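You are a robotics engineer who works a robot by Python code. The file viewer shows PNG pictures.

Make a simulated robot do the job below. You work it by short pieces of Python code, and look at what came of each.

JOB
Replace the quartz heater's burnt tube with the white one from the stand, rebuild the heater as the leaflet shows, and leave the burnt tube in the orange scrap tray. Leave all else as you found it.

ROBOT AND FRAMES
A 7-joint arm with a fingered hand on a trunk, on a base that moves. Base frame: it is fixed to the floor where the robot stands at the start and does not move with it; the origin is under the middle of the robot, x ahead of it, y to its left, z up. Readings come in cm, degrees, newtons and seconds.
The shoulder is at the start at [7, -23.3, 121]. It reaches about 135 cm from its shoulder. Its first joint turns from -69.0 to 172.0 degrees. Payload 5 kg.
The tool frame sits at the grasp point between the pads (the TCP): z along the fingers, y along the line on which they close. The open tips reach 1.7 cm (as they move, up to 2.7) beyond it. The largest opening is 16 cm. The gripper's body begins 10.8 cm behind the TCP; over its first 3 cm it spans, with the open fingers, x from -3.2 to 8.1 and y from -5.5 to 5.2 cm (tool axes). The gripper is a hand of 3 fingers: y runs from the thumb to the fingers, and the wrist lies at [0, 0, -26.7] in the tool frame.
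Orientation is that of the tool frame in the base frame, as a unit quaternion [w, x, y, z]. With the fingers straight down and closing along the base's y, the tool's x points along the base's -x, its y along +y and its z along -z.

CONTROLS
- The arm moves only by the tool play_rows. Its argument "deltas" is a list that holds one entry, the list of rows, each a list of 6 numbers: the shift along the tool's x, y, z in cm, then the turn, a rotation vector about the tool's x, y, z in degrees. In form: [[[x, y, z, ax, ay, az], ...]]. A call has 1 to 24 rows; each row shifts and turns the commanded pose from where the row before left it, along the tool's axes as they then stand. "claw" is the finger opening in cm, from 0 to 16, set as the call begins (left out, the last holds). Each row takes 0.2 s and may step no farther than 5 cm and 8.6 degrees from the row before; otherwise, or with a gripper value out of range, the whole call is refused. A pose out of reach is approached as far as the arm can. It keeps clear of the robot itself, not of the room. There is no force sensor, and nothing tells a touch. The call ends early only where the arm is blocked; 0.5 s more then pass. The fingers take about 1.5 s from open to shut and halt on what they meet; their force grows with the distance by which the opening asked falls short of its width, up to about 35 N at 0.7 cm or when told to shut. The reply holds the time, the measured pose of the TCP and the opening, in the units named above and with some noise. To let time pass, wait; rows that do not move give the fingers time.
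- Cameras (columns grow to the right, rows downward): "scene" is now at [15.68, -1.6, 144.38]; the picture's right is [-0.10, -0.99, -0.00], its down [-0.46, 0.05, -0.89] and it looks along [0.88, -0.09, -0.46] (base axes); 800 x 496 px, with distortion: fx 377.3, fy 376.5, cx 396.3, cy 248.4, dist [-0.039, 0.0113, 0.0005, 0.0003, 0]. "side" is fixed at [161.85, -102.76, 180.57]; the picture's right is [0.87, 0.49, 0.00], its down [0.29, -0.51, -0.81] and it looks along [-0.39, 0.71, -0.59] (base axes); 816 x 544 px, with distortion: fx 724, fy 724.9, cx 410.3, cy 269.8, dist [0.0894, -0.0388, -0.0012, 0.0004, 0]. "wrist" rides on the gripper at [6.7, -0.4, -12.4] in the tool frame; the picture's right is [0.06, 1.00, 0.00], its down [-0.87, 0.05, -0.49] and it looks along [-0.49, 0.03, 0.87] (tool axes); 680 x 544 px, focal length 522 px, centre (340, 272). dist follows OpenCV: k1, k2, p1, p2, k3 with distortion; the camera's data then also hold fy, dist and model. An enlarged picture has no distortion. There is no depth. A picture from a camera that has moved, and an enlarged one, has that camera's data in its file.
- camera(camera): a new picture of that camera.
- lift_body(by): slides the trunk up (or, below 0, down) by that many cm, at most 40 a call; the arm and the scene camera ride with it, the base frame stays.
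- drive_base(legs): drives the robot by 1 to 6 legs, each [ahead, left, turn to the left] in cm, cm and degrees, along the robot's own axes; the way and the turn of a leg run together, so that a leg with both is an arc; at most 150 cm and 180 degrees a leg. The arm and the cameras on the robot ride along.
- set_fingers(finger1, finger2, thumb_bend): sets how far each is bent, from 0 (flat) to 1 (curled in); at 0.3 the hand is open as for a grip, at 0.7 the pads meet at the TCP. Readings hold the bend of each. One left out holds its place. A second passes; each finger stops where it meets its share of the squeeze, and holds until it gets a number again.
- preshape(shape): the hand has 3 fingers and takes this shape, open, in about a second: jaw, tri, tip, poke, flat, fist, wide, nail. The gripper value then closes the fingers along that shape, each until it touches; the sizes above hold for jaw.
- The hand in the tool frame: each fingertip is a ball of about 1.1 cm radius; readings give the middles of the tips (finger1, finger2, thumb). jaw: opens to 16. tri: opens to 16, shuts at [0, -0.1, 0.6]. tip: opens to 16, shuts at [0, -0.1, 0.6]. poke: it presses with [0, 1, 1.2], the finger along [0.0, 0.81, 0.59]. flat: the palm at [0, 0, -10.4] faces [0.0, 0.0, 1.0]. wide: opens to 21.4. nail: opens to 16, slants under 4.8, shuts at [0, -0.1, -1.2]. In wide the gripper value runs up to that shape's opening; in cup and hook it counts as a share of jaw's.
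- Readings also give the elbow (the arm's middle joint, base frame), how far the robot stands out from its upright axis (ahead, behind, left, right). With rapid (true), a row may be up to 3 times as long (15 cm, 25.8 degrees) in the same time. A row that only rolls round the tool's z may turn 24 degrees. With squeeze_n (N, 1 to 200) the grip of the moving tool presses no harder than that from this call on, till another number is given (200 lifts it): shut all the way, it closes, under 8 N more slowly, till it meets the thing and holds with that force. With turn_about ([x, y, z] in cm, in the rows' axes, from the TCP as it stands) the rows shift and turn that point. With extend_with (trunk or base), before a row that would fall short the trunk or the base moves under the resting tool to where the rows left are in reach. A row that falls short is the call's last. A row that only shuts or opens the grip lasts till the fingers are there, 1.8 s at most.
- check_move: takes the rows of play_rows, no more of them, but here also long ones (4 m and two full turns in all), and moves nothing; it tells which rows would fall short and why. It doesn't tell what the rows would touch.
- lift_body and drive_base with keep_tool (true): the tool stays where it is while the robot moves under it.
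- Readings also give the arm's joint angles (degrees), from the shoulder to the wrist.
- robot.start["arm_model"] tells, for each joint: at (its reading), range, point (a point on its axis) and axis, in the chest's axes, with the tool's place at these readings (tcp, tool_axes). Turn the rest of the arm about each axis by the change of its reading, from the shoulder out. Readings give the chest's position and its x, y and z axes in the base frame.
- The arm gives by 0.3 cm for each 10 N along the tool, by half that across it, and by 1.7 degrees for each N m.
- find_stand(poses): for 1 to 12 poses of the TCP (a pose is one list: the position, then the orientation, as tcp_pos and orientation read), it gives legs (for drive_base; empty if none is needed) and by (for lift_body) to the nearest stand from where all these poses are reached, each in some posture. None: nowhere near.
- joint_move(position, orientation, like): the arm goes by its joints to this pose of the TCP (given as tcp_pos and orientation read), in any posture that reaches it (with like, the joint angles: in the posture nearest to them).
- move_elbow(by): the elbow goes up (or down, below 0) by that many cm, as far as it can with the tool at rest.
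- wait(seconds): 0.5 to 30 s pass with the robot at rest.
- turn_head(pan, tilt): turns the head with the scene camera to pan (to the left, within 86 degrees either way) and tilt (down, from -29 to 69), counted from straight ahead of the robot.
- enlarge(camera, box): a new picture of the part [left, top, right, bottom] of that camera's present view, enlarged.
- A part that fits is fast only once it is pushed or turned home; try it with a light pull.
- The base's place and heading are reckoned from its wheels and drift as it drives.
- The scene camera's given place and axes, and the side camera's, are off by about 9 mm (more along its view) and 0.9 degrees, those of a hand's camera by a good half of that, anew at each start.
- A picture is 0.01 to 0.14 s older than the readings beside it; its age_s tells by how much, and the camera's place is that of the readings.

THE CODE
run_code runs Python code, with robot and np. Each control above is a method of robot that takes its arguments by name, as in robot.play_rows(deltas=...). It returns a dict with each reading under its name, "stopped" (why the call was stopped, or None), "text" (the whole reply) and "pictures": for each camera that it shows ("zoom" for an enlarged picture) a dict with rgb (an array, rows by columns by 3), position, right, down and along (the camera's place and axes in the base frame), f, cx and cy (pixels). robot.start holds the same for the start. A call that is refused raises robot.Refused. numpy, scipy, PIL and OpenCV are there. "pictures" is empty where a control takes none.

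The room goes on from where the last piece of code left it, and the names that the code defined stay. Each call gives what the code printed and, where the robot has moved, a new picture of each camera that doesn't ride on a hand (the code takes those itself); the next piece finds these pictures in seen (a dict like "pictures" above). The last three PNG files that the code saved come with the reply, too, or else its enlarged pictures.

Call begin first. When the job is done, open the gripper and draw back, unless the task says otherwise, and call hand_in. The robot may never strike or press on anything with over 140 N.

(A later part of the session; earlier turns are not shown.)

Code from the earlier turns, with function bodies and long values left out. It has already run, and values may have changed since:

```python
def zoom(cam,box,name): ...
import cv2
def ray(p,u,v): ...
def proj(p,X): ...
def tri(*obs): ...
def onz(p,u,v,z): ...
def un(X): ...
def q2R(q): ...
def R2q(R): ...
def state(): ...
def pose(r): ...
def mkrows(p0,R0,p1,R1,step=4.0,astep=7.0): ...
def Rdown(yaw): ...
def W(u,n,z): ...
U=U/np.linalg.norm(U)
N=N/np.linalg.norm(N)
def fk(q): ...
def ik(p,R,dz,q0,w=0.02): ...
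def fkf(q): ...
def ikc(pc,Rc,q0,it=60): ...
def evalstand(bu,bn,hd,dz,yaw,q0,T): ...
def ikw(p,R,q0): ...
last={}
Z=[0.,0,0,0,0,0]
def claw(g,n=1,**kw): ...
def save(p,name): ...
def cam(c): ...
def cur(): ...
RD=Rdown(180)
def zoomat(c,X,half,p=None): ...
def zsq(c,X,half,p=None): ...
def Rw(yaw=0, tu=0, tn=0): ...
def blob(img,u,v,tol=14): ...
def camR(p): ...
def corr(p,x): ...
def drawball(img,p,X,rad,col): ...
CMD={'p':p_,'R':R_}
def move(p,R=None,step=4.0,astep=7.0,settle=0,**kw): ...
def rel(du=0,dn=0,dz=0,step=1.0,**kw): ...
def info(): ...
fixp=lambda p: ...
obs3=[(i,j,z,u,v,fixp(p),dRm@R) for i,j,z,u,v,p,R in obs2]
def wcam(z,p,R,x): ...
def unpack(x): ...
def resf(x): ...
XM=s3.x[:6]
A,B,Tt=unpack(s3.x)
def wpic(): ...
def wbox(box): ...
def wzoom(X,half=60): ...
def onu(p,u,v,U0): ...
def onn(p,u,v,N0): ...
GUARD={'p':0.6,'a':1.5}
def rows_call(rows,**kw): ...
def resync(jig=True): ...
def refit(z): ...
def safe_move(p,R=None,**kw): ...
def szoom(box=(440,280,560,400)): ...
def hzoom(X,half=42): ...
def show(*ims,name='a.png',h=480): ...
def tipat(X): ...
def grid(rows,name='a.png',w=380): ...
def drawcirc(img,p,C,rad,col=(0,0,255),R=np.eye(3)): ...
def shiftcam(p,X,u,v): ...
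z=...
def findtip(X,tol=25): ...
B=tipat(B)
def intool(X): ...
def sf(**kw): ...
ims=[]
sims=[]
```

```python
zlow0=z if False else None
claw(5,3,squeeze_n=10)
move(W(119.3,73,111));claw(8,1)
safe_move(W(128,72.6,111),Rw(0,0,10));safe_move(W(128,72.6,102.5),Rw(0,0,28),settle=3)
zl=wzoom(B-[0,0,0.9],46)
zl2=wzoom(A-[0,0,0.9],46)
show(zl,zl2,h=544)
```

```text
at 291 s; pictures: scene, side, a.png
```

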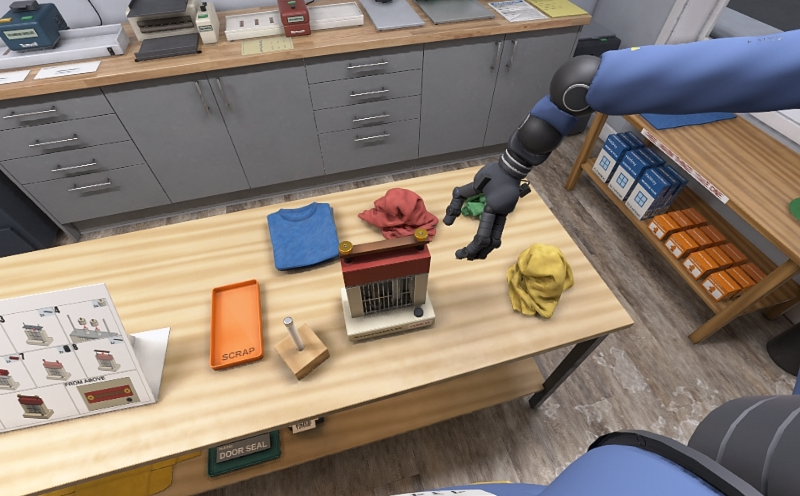

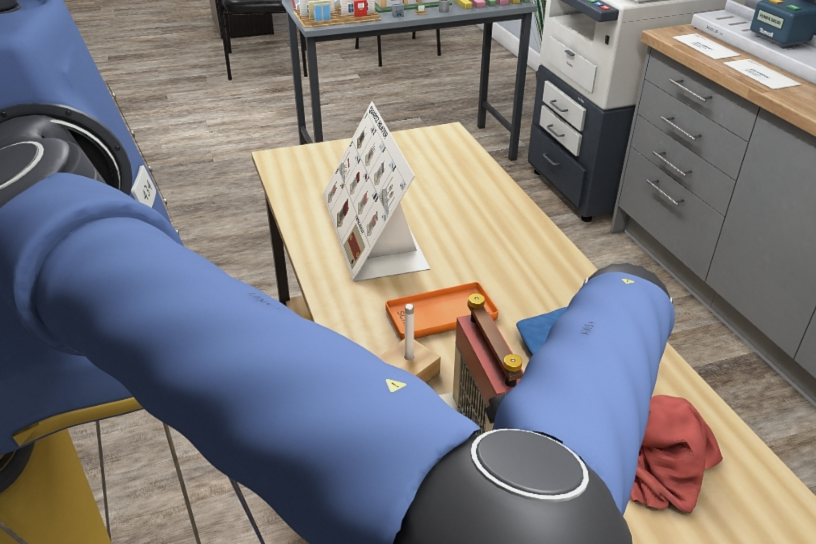

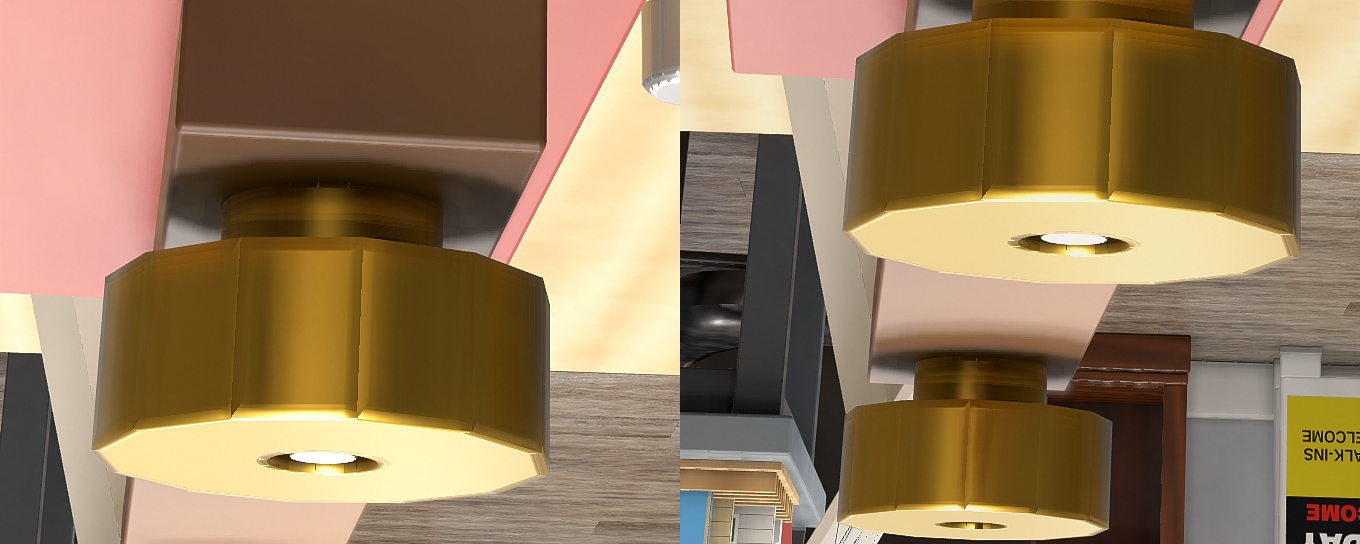

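```python
safe_move(W(128,72.6,112),Rw(0,0,10));safe_move(W(120,73,114),RD)
r=robot.turn_head(pan=42,tilt=42)
p=cam('scene')
L0=W(14,82,103.7)
save(p,'a.png')
```

```text
at 295 s; pictures: scene, side, a.png
```

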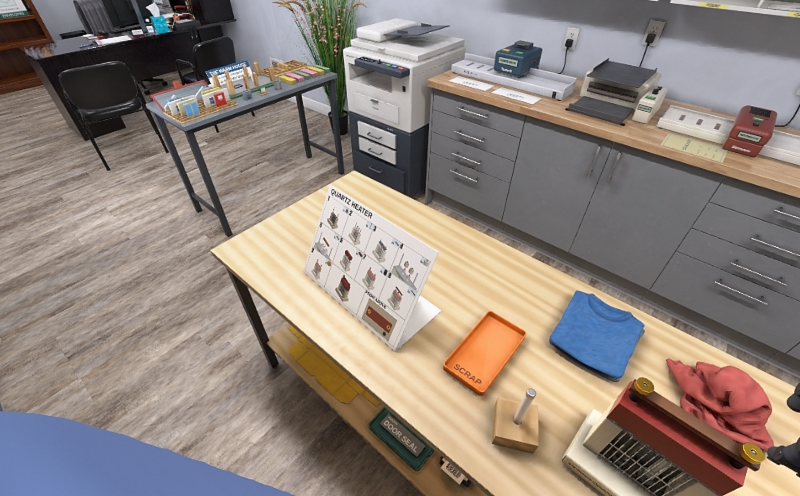

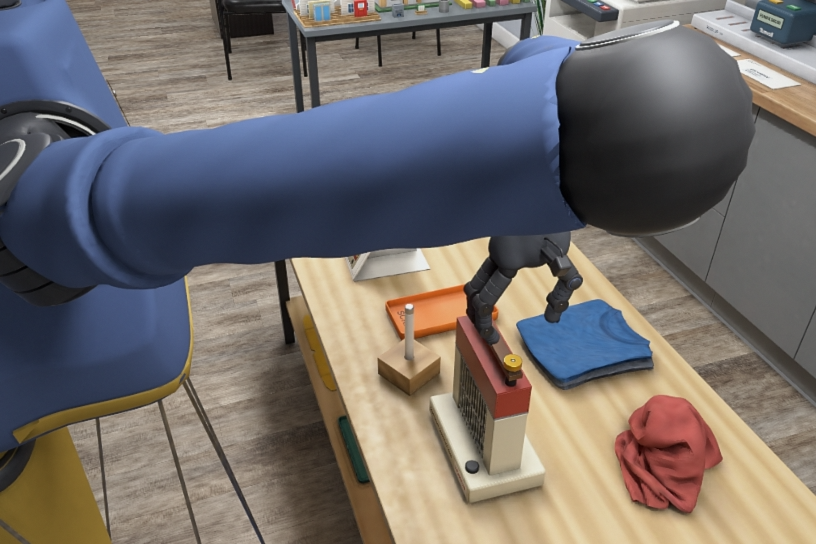

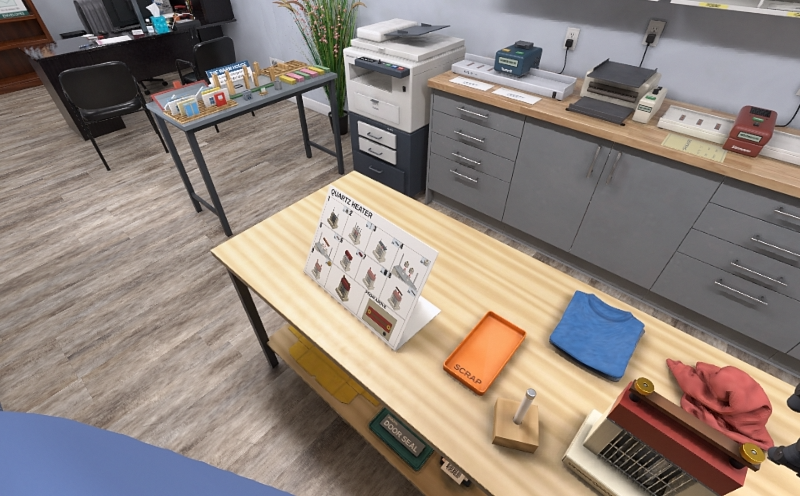

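```python
robot.turn_head(pan=-12,tilt=52)
move(W(116,73,110),RD,settle=2);A=tipat(W(103.7,73.7,105.38));B=tipat(B);print(un(A),un(B))
claw(3.8,1,squeeze_n=10)
sf(finger2=0.52)
def tcp_for(X,tx,ty,tz=0,R=None):
    R=CMD['R'] if R is None else R
    return X-R@np.array([tx,ty,tz])
move(tcp_for(B,0.765,-0.05,2.0),settle=2);B=tipat(B);print(un(B))
move(tcp_for(B,0.765,-0.05,-0.2),step=0.7,settle=2);print(intool(tipat(B)))
rows_call([Z],squeeze_n=4)
sf(finger1=0.70,thumb_bend=0.70)
for k in range(4):
    r=robot.wait(seconds=0.7);last['r']=r;print(r['bend'],r['fingertips'],un(np.array(r['tcp_pos'])-CMD['p']),intool(tipat(B)))
SB=(470,335,560,425)
s0=szoom(SB)
show(wzoom(B,100),s0)
```

```text
[103.77  73.62 105.38] [119.45  72.83 105.38]
{'finger2': 0.52} 301.3 [0.61, 0.53, 0.61] [[1.43, 2.94, 0.58], [-1.55, 4.53, 0.66], [-0.06, -3.11, 0.46]] err [-0.03 -0.07 -0.09]
[119.39  72.86 105.38]
[ 0.6  -0.01 -0.2 ]
{'finger1': 0.7, 'thumb_bend': 0.7} 305.1 [0.62, 0.52, 0.66] [[1.51, 2.51, 0.75], [-1.52, 4.59, 0.67], [-0.05, -2.36, 0.76]] err [ 0.08  0.   -0.13]
[0.63, 0.52, 0.67] [[1.48, 2.21, 0.95], [-1.52, 4.59, 0.67], [-0.05, -1.97, 0.53]] [-0.19  0.16  0.09] [ 1.04  0.09 -0.2 ]
[0.64, 0.52, 0.67] [[1.48, 2.21, 0.95], [-1.52, 4.59, 0.67], [0.03, -2.12, 0.58]] [-0.1   0.21  0.13] [ 0.92  0.06 -0.2 ]
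[0.64, 0.52, 0.67] [[1.48, 2.21, 0.95], [-1.52, 4.59, 0.67], [0.03, -2.12, 0.58]] [-0.09  0.21  0.14] [ 0.91  0.06 -0.2 ]
[0.64, 0.52, 0.67] [[1.48, 2.21, 0.95], [-1.52, 4.59, 0.67], [-0.01, -2.06, 0.68]] [-0.09  0.21  0.14] [ 0.91  0.06 -0.2 ]
at 308 s; pictures: scene, side, a.png
```

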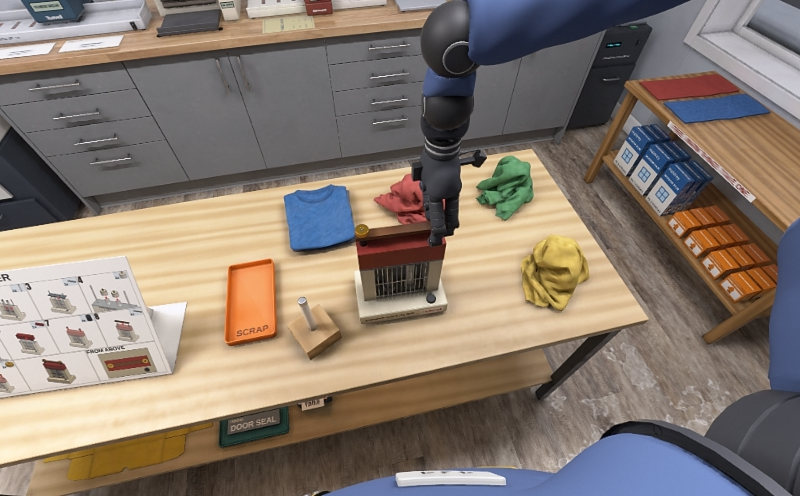

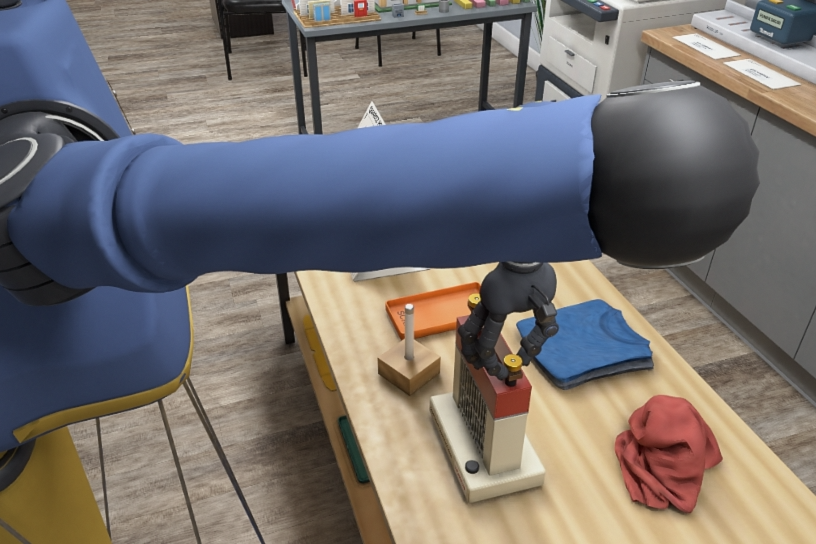

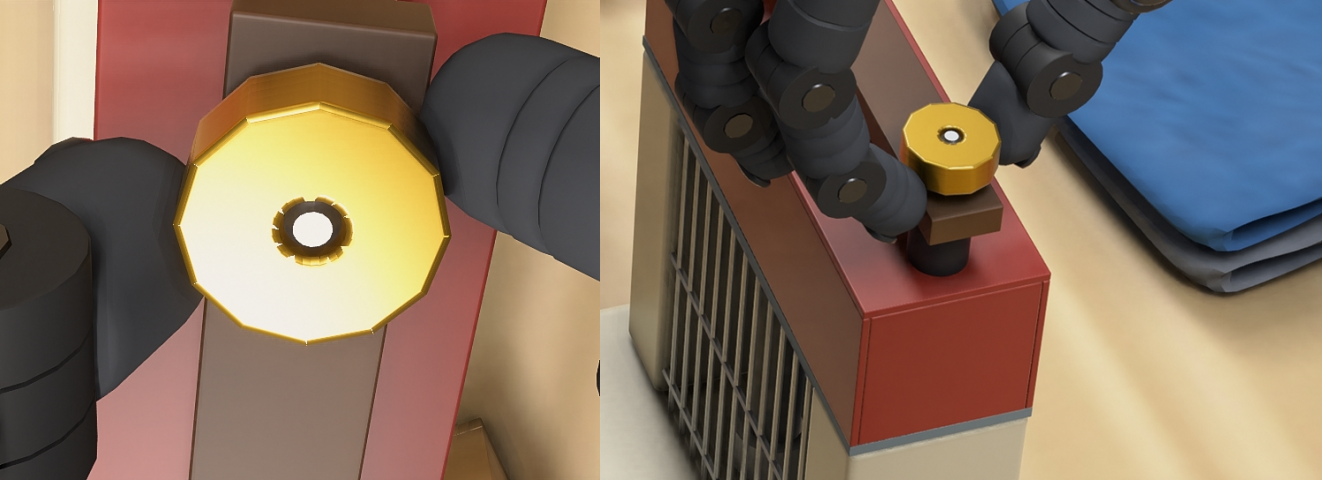

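```python
def track(ref,img,box,sr=60):
    x0,y0,x1,y1=box;T=cv2.cvtColor(ref['rgb'][y0:y1,x0:x1],cv2.COLOR_RGB2GRAY)
    X0,Y0=max(0,x0-sr),max(0,y0-sr);I=cv2.cvtColor(img['rgb'][Y0:y1+sr,X0:x1+sr],cv2.COLOR_RGB2GRAY)
    m=cv2.matchTemplate(I,T,cv2.TM_CCOEFF_NORMED);_,sc,_,(a,b)=cv2.minMaxLoc(m)
    return a+X0-x0,b+Y0-y0,round(sc,2)
ims=[];sims=[]
for k in range(4):
    rel(dz=0.2,step=0.1,settle=2);info();s=szoom(SB);ims.append(wzoom(CMD['p'],100));sims.append(s)
    print('   nut',track(s0,s,(360,125,445,215)),'cover',track(s0,s,(265,330,330,400)),'handle',track(s0,s,(400,235,470,280)))
grid([ims,sims],w=470)
```

```text
t 308.9 cmd [118.62  72.81 105.38] err [-0.07  0.14  0.12] [ 0.04 -0.11  0.11] gap 2.97 tips [[1.48, 2.21, 0.82], [-1.52, 4.59, 0.67], [-0.04, -1.99, 0.58]]
   nut (0, 0, 1.0) cover (0, 0, 0.99) handle (0, 0, 1.0)
t 310.1 cmd [118.62  72.81 105.58] err [-0.2   0.23  0.03] [0.11 0.04 0.48] gap 2.67 tips [[1.49, 2.04, 0.79], [-1.52, 4.59, 0.67], [-0.07, -1.69, 0.65]]
   nut (0, 0, 0.92) cover (2, -1, 0.98) handle (1, -1, 0.99)
t 311.3 cmd [118.62  72.81 105.78] err [ 0.04  0.18 -0.07] [ 0.12 -0.32  0.26] gap 2.57 tips [[1.48, 1.91, 0.9], [-1.52, 4.59, 0.67], [0.02, -1.77, 0.64]]
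   nut (1, 2, 0.87) cover (3, 0, 0.99) handle (3, 1, 0.98)
t 312.2 cmd [118.62  72.81 105.98] err [-0.02 -0.04 -0.16] [ 0.04 -0.11  0.01] gap 2.46 tips [[1.45, 1.88, 0.81], [-1.52, 4.59, 0.67], [0.02, -1.77, 0.64]]
   nut (2, 2, 0.84) cover (3, 0, 0.99) handle (3, 1, 0.98)
at 312 s; pictures: scene, side, a.png
```

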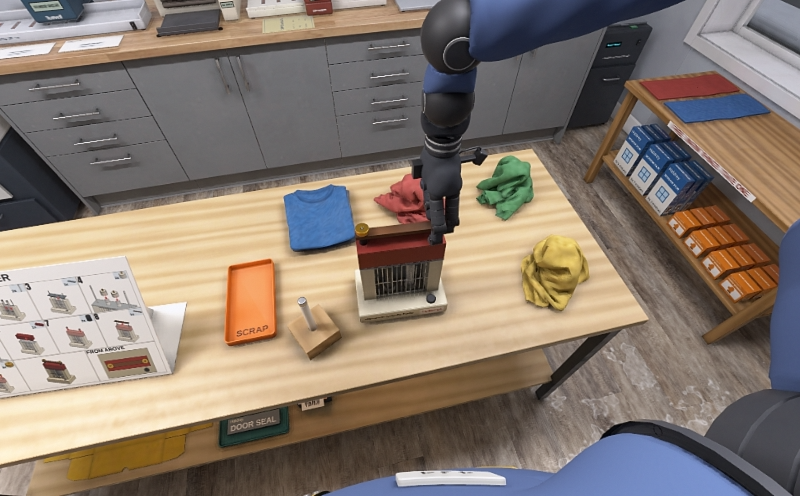

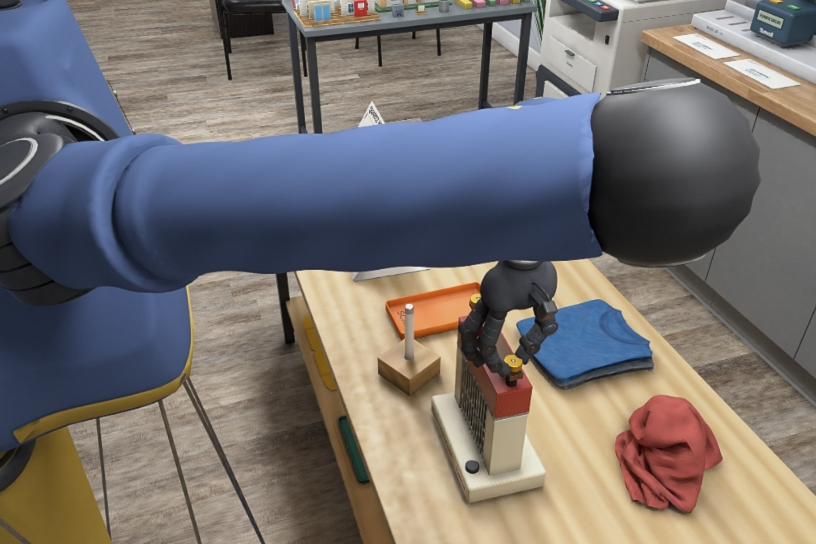

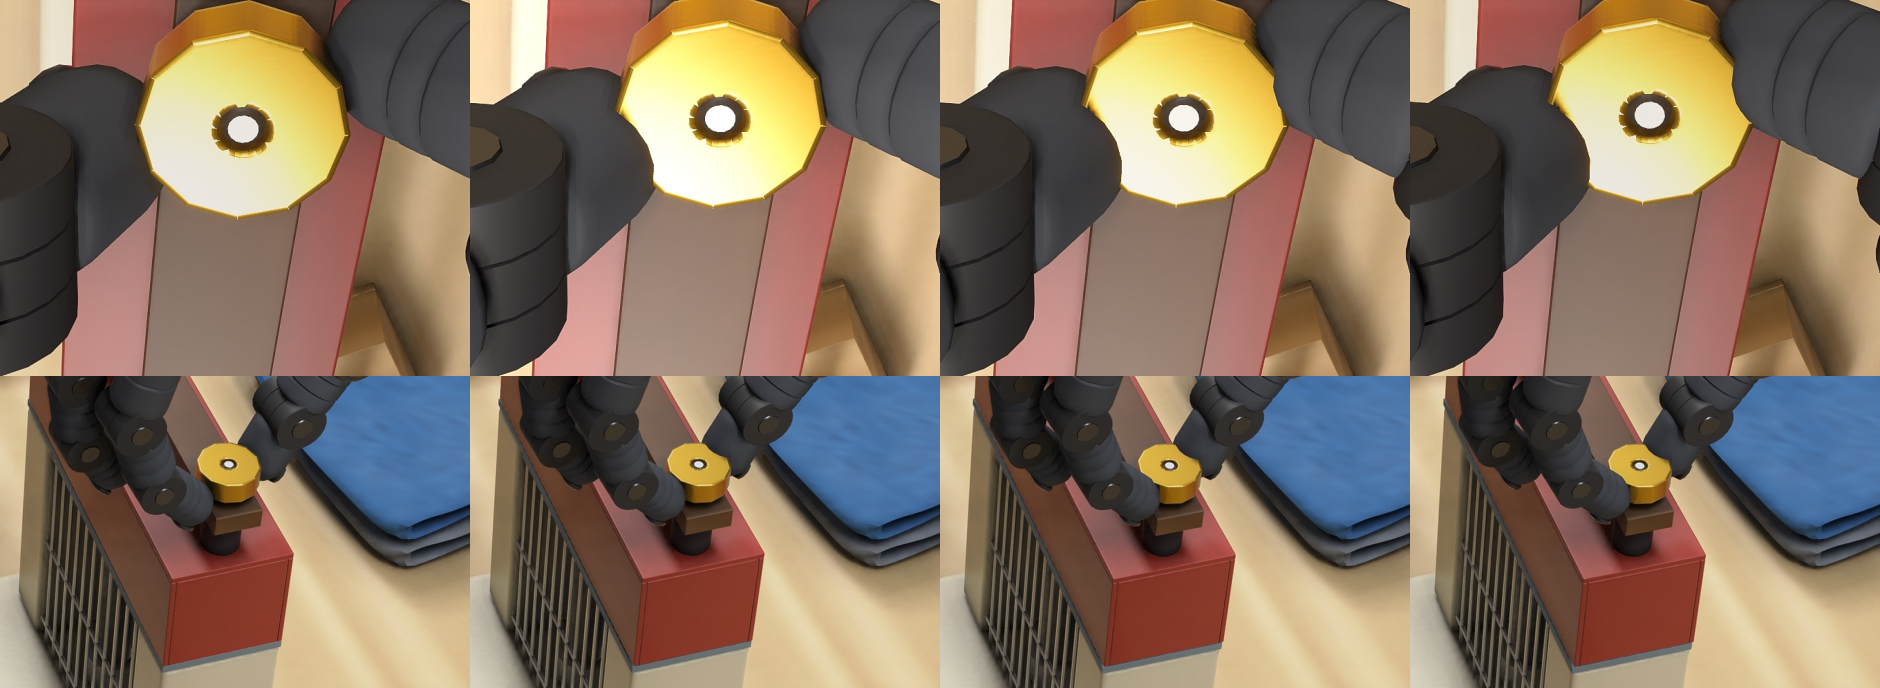

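```python
print(last['r']['bend'])
claw(5,3,squeeze_n=10);rel(dz=4);claw(8,1)
def locate():
    global A,B,HY
    move(W(116,73.3,110),RD,settle=2);A=tipat(A);B=tipat(B);d=B-A
    HY=np.degrees(np.arctan2(d@N,d@U));print('A',un(A),'B',un(B),'yaw',round(HY,2),'len',round(np.linalg.norm(d),2))
A=A+W(0,0.3,0);locate()
C=(A+B)/2
claw(4,1)
move(C+[0,0,2],Rw(HY));move(np.r_[C[:2],103.35+0.55],step=1,settle=2)
claw(0,1,squeeze_n=5)
for k in range(4):
    r=robot.wait(seconds=0.7);last['r']=r;print(r['time'],r['bend'],r['finger_gap'],r['fingertips'],un(np.array(r['tcp_pos'])-CMD['p']))
SB2=(420,280,560,520);s0=szoom(SB2)
show(wpic(),s0)
```

```text
[0.65, 0.52, 0.68]
A [103.66  74.   105.38] B [119.35  72.89 105.38] yaw -4.05 len 15.73
323.9 [0.67, 0.67, 0.67] 0.66 [[1.58, 1.56, 0.81], [-1.56, 1.61, 0.79], [0.07, -2.14, 0.59]] [-0.03 -0.13  0.56]
324.6 [0.67, 0.67, 0.66] 0.93 [[1.58, 1.56, 0.81], [-1.52, 1.61, 0.68], [0.04, -1.99, 0.53]] [ 0.04 -0.07  0.81]
325.3 [0.67, 0.67, 0.66] 0.93 [[1.58, 1.56, 0.81], [-1.52, 1.61, 0.68], [0.04, -1.99, 0.53]] [ 0.05 -0.06  0.82]
326.0 [0.67, 0.67, 0.66] 0.97 [[1.58, 1.56, 0.81], [-1.52, 1.61, 0.68], [0.02, -1.96, 0.56]] [-0.13 -0.11  0.82]
at 326 s; pictures: scene, side, a.png
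```

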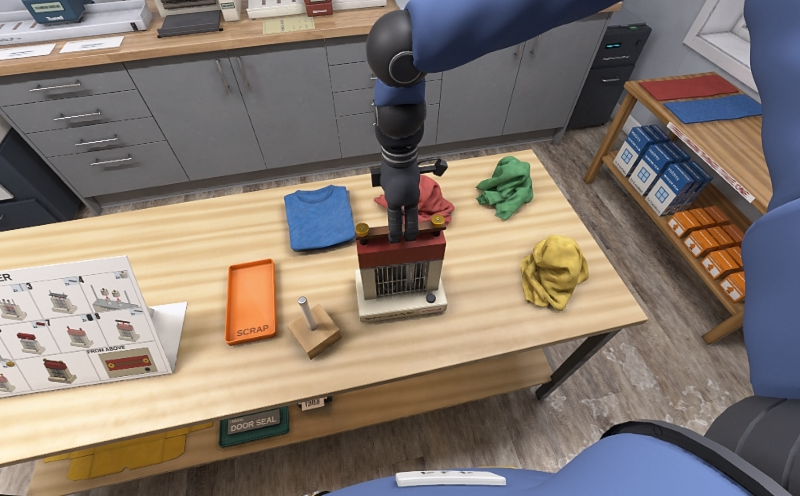

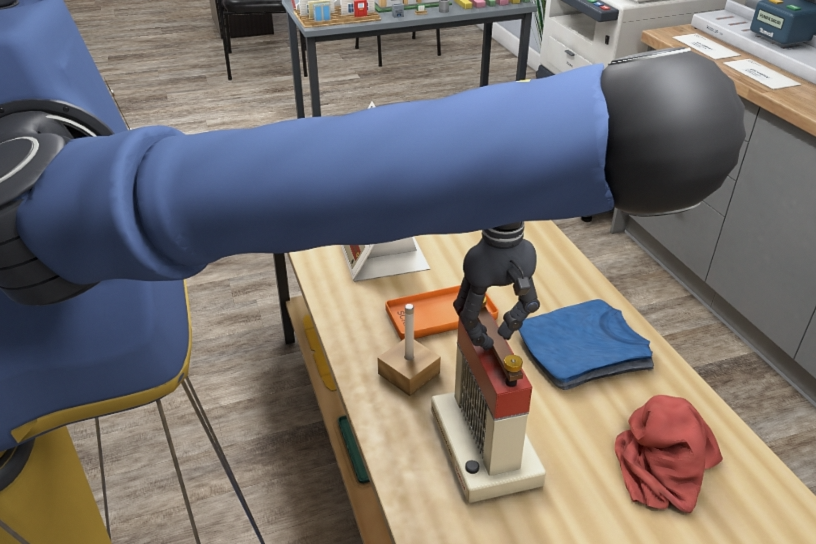

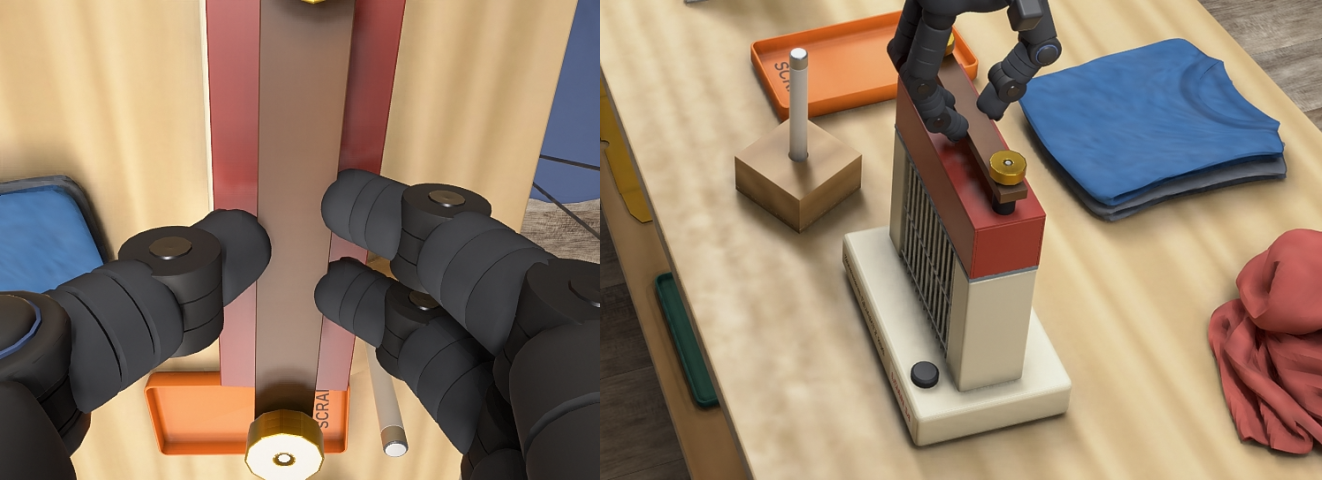

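```python
pm,Rm=pose(last['r']);print(last['r']['text'])
f=findtip(A+[0,0,-0.8])
for dz in (0,0.4,0.8):
    q=wcam(f[0],CMD['p']+[0,0,dz],CMD['R'],XM);print(dz,un(onz(q,f[1],f[2],A[2])))
zw=wzoom(CMD['p'],130);zs=szoom((465,310,540,380));zh=hzoom(C,42)
g=lambda z: np.clip(255*(z['rgb']/255.)**0.6,0,255).astype(np.uint8).copy()
show(g(zw),g(zs),g(zh),h=540)
```

```text
time: 326.0
tcp_pos: [131.77, -20.5, 104.72]
orientation: [-0.001, 0.92, -0.393, 0.002]
finger_gap: 0.97
shape: jaw
bend: [0.67, 0.67, 0.66]
fingertips: [[1.58, 1.56, 0.81], [-1.52, 1.61, 0.68], [0.02, -1.96, 0.56]]
joint angles: [109.3, 31.8, -118.9, 121.9, -66.3, 4.3, -0.1]
elbow: [153.65, -52.65, 157.79]
trunk travel left (down, up): [-82.2, 11.8]
robot x, y, heading: [79.9, -57.66, 46.7]
stands out: [70.1, 28.0, 28.0, 60.0]
chest position: [80.68, -57.75, 143.25]
chest axes: [[0.6843, 0.7292, -0.0025], [-0.7292, 0.6843, 0.0032], [0.004, -0.0004, 1.0]]
head pan, tilt: [-11.9, 52.1]
0 [104.96  74.01 105.38]
0.4 [104.39  74.04 105.38]
0.8 [103.82  74.07 105.38]
at 326 s; pictures: a.png
```

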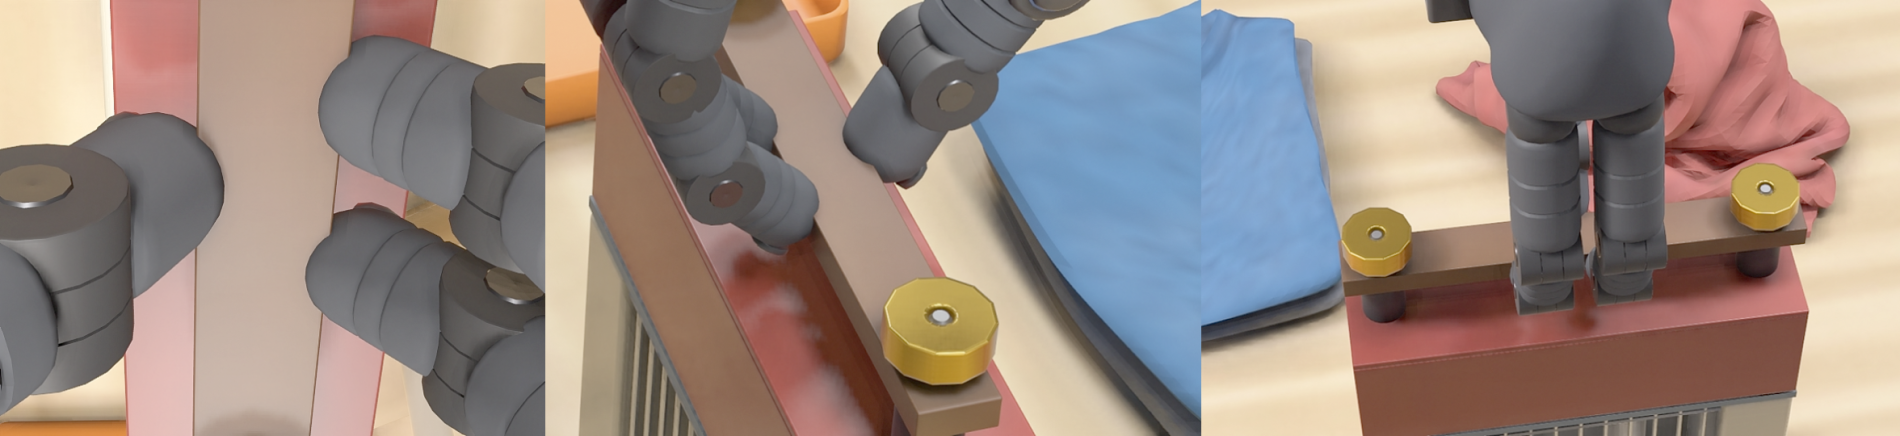

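```python
k=499/436
zh2=shiftcam(zh,(A+B)/2,((1376+1766)/2-1201)*k,(234+188)/2*k)
print(proj(zh2,A)/k+[1201,0],proj(zh2,B)/k+[1201,0])
ks=544/436
zs2=shiftcam(zs,B,(941-545)*ks,316*ks)
out=[]
Rh=Rw(HY)
for z in (zh2,zs2):
    im=g(z)
    for t in last['r']['fingertips']: drawball(im,z,pm+CMD['R']@np.array(t),1.1,(0,255,0))
    for sgn in (1,-1):
        for zz in (103.85,102.85):
            P=[np.r_[C[:2],zz]+Rh[:,0]*a+Rh[:,1]*sgn*1.1 for a in (-9.3,9.3)]
            cv2.polylines(im,[(proj(z,P)*16).astype(np.int32)],False,(0,0,255),1,cv2.LINE_AA,4)
    out.append(im)
show(*out,h=560)
```

```text
[1371.14  234.78] [1767.1   187.67]
at 326 s; pictures: a.png
```

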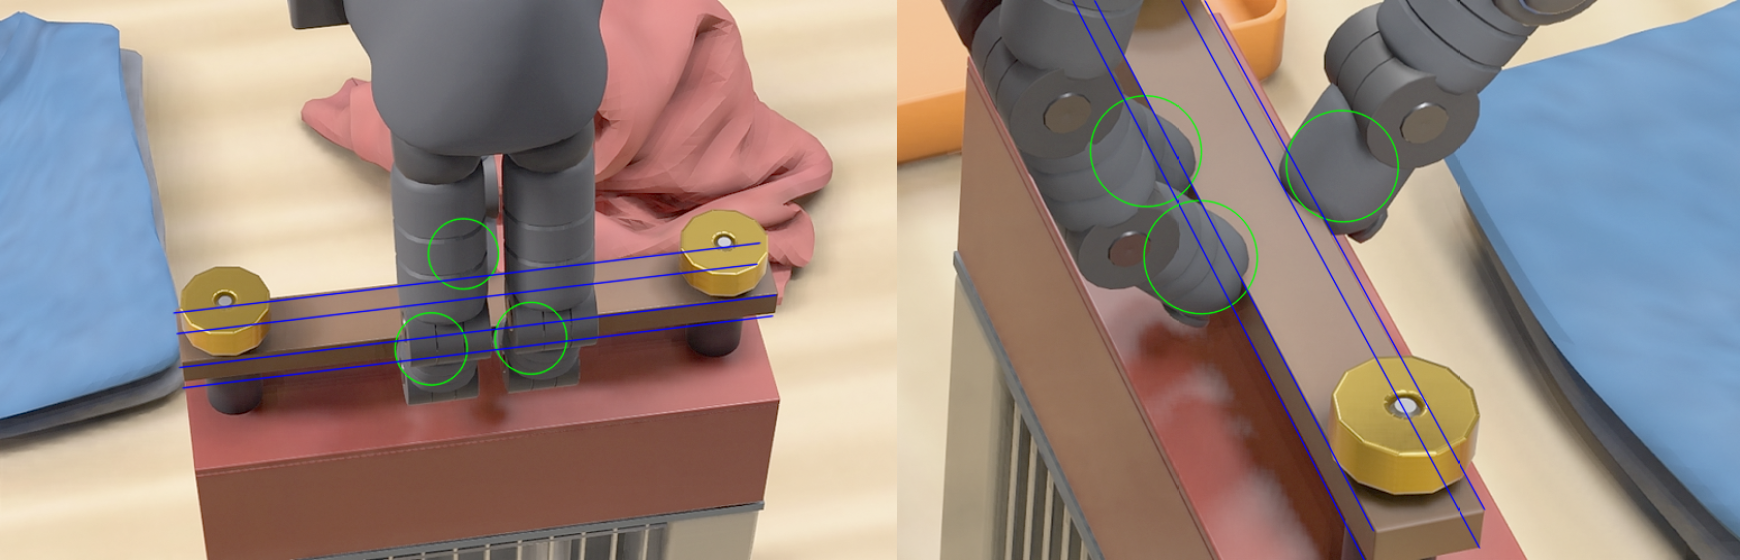

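```python
GUARD['p']=1.2
claw(4,3);info();claw(7.5,2,squeeze_n=10)
move(np.r_[C[:2],98.3],step=1.5,settle=2);info()
claw(6.5,2);info()
def rep(r=None):
    r=r or last['r'];print(r['time'],r['bend'],r['finger_gap'],r['fingertips'],un(np.array(r['tcp_pos'])-CMD['p']))
def wait(t=0.7):
    r=robot.wait(seconds=t);last['r']=r;return r
ims=[]
for F in (2,5,10):
    claw(0,1,squeeze_n=F);rep()
    for k in range(3): wait(1);rep()
    ims.append(wpic())
claw(7.5,2);rep()
show(*ims)
```

```text
t 327.4 cmd [111.51  73.44 103.9 ] err [-0.02  0.03  0.08] [ 0.15 -0.07 -0.  ] gap 4.09 tips [[1.43, 3.1, 0.58], [-1.48, 3.05, 0.56], [0.01, -3.26, 0.44]]
t 329.7 cmd [111.51  73.44  98.3 ] err [ 0.11  0.05 -0.08] [ 0.18 -0.18 -0.  ] gap 7.41 tips [[1.56, 4.77, 0.62], [-1.46, 4.74, 0.6], [-0.06, -4.89, 0.48]]
t 330.9 cmd [111.51  73.44  98.3 ] err [ 0.1   0.07 -0.07] [ 0.15 -0.07 -0.  ] gap 6.4 tips [[1.5, 4.26, 0.69], [-1.52, 4.25, 0.65], [-0.03, -4.43, 0.51]]
332.0 [0.56, 0.56, 0.56] 5.62 [[1.44, 3.78, 0.54], [-1.47, 3.91, 0.71], [-0.05, -4.01, 0.41]] [ 0.1   0.07 -0.09]
333.0 [0.56, 0.56, 0.56] 5.59 [[1.44, 3.78, 0.54], [-1.47, 3.83, 0.59], [0.0, -3.96, 0.54]] [ 0.1   0.06 -0.08]
334.0 [0.56, 0.56, 0.56] 5.59 [[1.44, 3.78, 0.54], [-1.47, 3.83, 0.59], [0.0, -3.96, 0.54]] [ 0.1   0.06 -0.08]
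335.0 [0.56, 0.56, 0.56] 5.59 [[1.44, 3.78, 0.54], [-1.47, 3.83, 0.59], [0.0, -3.96, 0.54]] [ 0.1   0.06 -0.08]
335.7 [0.56, 0.56, 0.56] 5.44 [[1.53, 3.75, 0.73], [-1.47, 3.83, 0.59], [0.04, -3.95, 0.46]] [ 0.1   0.06 -0.08]
336.7 [0.56, 0.56, 0.56] 5.44 [[1.47, 3.81, 0.58], [-1.47, 3.83, 0.59], [0.04, -3.95, 0.46]] [ 0.1   0.06 -0.09]
337.7 [0.56, 0.56, 0.56] 5.44 [[1.47, 3.81, 0.58], [-1.47, 3.83, 0.59], [0.04, -3.95, 0.46]] [ 0.1   0.06 -0.09]
338.7 [0.56, 0.56, 0.56] 5.44 [[1.47, 3.81, 0.58], [-1.47, 3.83, 0.59], [0.04, -3.95, 0.46]] [ 0.1   0.06 -0.09]
339.3 [0.57, 0.57, 0.57] 5.38 [[1.52, 3.73, 0.79], [-1.46, 3.71, 0.62], [0.09, -3.87, 0.53]] [ 0.1   0.06 -0.09]
340.3 [0.57, 0.57, 0.57] 5.35 [[1.52, 3.73, 0.79], [-1.46, 3.71, 0.62], [0.09, -3.87, 0.53]] [ 0.1   0.07 -0.08]
341.3 [0.57, 0.57, 0.57] 5.32 [[1.52, 3.73, 0.79], [-1.46, 3.71, 0.62], [0.09, -3.87, 0.53]] [ 0.1   0.07 -0.08]
342.3 [0.57, 0.57, 0.57] 5.32 [[1.52, 3.73, 0.79], [-1.46, 3.71, 0.62], [0.09, -3.87, 0.53]] [ 0.1   0.07 -0.08]
343.6 [0.51, 0.51, 0.51] 7.49 [[1.54, 4.8, 0.7], [-1.56, 4.78, 0.7], [-0.01, -4.9, 0.51]] [ 0.1   0.06 -0.08]
at 344 s; pictures: scene, side, a.png
```

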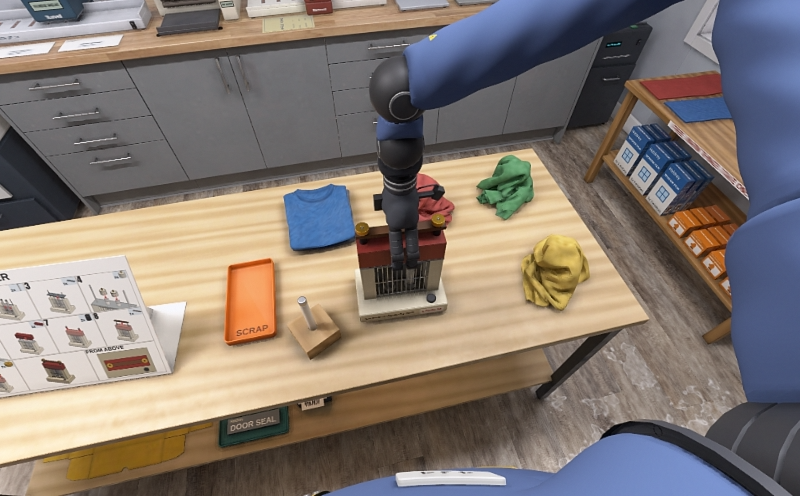

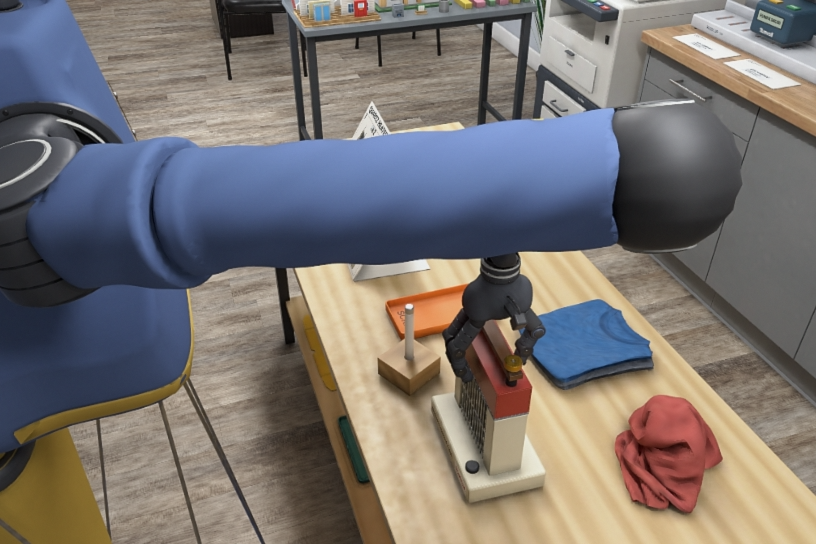

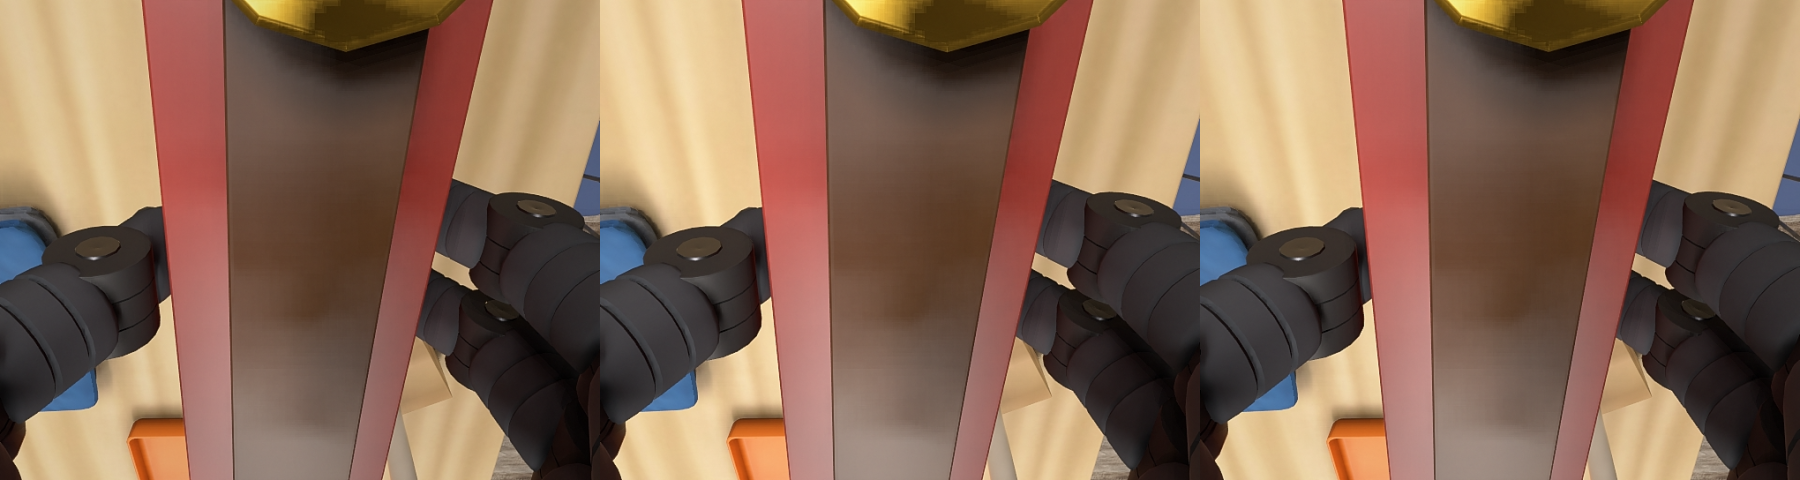

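```python
claw(6.3,1);claw(0,2,squeeze_n=5);claw(0,3,squeeze_n=14);rep()
SB3=(455,340,560,510);s0=szoom(SB3);sims=[s0]
for k in range(3):
    rel(dz=0.2,step=0.1,settle=2);rep();sims.append(szoom(SB3))
crop=lambda s: s['rgb'][:,220:600]
show(*[crop(s) for s in sims],h=660)
```

```text
346.6 [0.57, 0.57, 0.57] 5.22 [[1.44, 3.68, 0.63], [-1.47, 3.66, 0.58], [-0.05, -3.8, 0.44]] [ 0.1   0.06 -0.09]
347.5 [0.57, 0.57, 0.57] 5.17 [[1.48, 3.71, 0.67], [-1.56, 3.66, 0.68], [-0.05, -3.8, 0.44]] [ 0.1   0.09 -0.25]
348.4 [0.56, 0.56, 0.57] 5.12 [[1.53, 3.79, 0.7], [-1.53, 3.78, 0.69], [-0.05, -3.8, 0.44]] [ 0.11  0.19 -0.32]
349.3 [0.56, 0.56, 0.58] 5.12 [[1.53, 3.79, 0.7], [-1.53, 3.78, 0.69], [-0.05, -3.8, 0.44]] [ 0.05  0.23 -0.31]
at 349 s; pictures: scene, side, a.png
```

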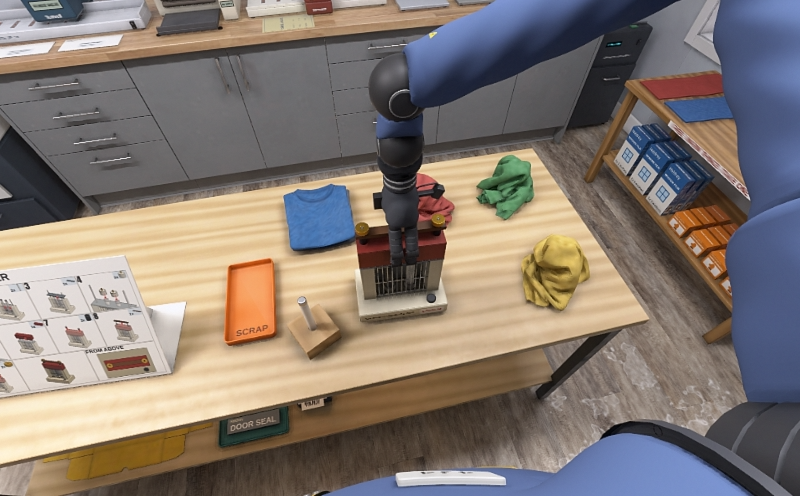

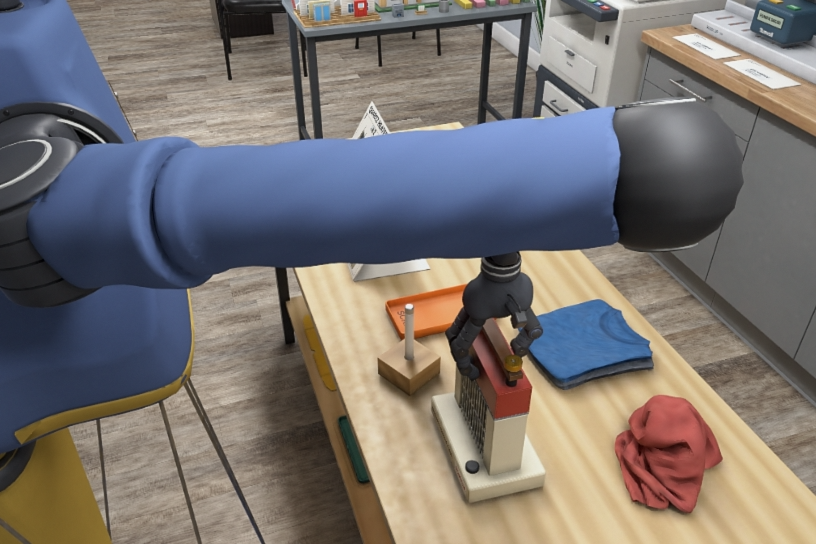

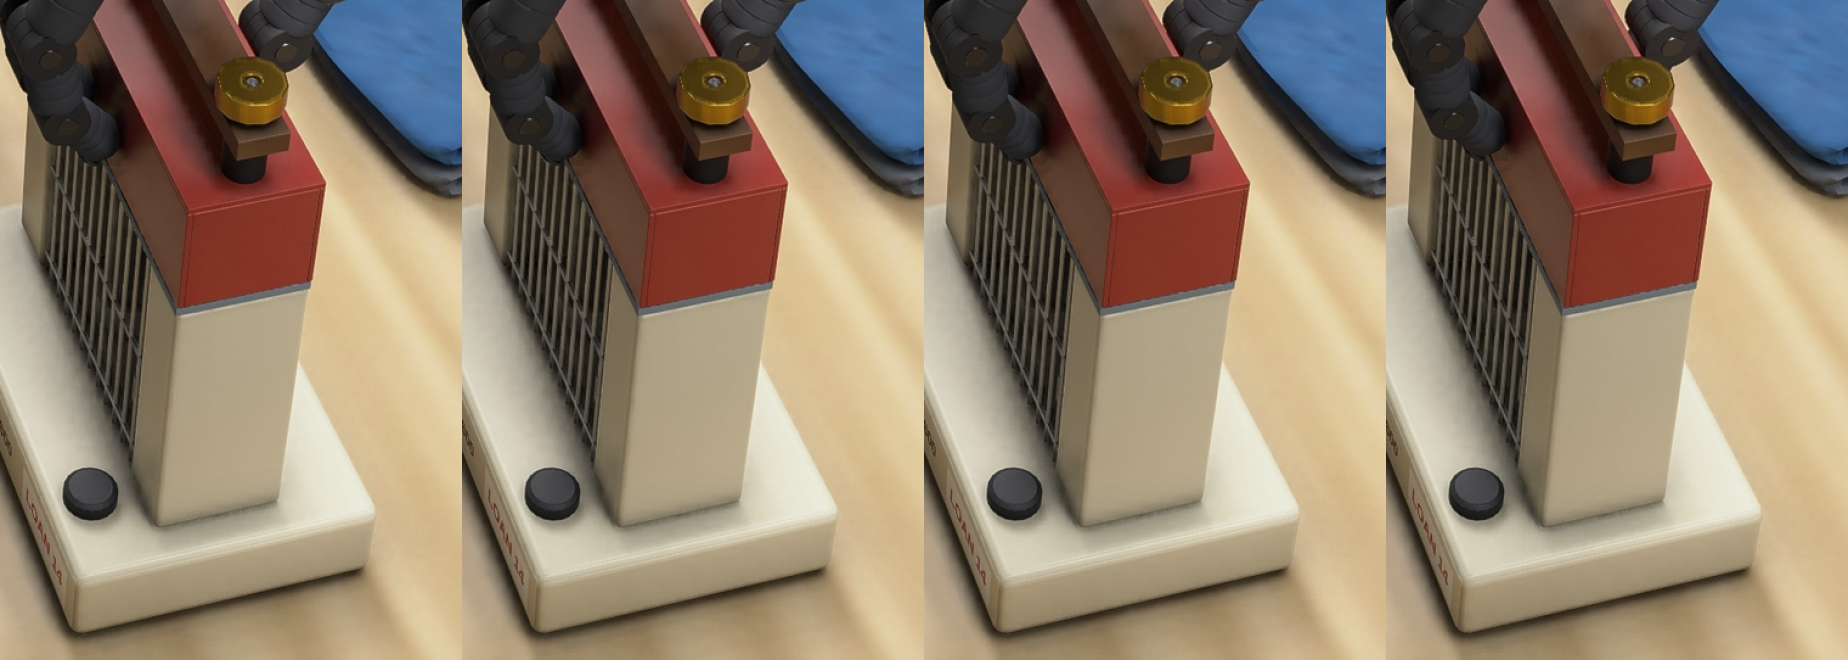

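```python
rel(dz=-0.3,step=0.15,settle=1);claw(7.5,2,squeeze_n=10);move(np.r_[C[:2],110],step=2);claw(8,1)
locate()
o=[o for o in obs3 if o[0]==6 and o[1]==1][0]
old=wcam(o[2],o[5],o[6],XM)
safe_move(B+W(0.54,-0.22,6.62),Rw(0,0,15),settle=3);new=wzoom(B,46)
safe_move(A+W(0.54,-0.22,6.62)+[0,0,2],Rw(0,0,15));safe_move(A+W(0.54,-0.22,6.62),Rw(0,0,15),settle=3);newA=wzoom(A,46)
def rectify(p,C0,half=1.7,n=600,R=None):
    # top view of the level plane through C0: right = +U, up = +N
    s=np.linspace(-half,half,n);gu,gn=np.meshgrid(s,-s)
    P=C0+gu.reshape(-1,1)*U+gn.reshape(-1,1)*N
    c=(P-p['position'])@camR(p);uv=(c[:,:2]/c[:,2:]*p['f']+[p['cx'],p['cy']]).astype(np.float32).reshape(n,n,2)
    return cv2.remap(p['rgb'],uv[...,0],uv[...,1],cv2.INTER_CUBIC)
def disc_center(z,X):
    u,v=proj(z,X);img=z['rgb']
    g=((img.min(2)>125)&(np.ptp(img.astype(int),axis=2)<22)).astype(np.uint8);g=cv2.morphologyEx(g,cv2.MORPH_OPEN,np.ones((5,5),np.uint8))
    n,lab,st,ce=cv2.connectedComponentsWithStats(g)
    c=[(np.hypot(ce[i][0]-u,ce[i][1]-v),i) for i in range(1,n) if 400<st[i,4]<12000 and st[i,4]>0.65*st[i,2]*st[i,3]]
    return onz(z,*ce[min(c)[1]],X[2])
out=[]
for z,X in ((old,W(119.46,73.22,105.38)),(new,B),(newA,A)):
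    im=rectify(z,disc_center(z,X));cv2.circle(im,(300,300),int(1.4/1.7*300),(255,0,0),1,cv2.LINE_AA);cv2.circle(im,(300,300),int(0.45/1.7*300),(255,0,0),1,cv2.LINE_AA);out.append(im)
show(*out,h=600)
```

```text
A [103.83  73.92 105.38] B [119.59  72.81 105.38] yaw -4.05 len 15.8
at 359 s; pictures: scene, side, a.png
```

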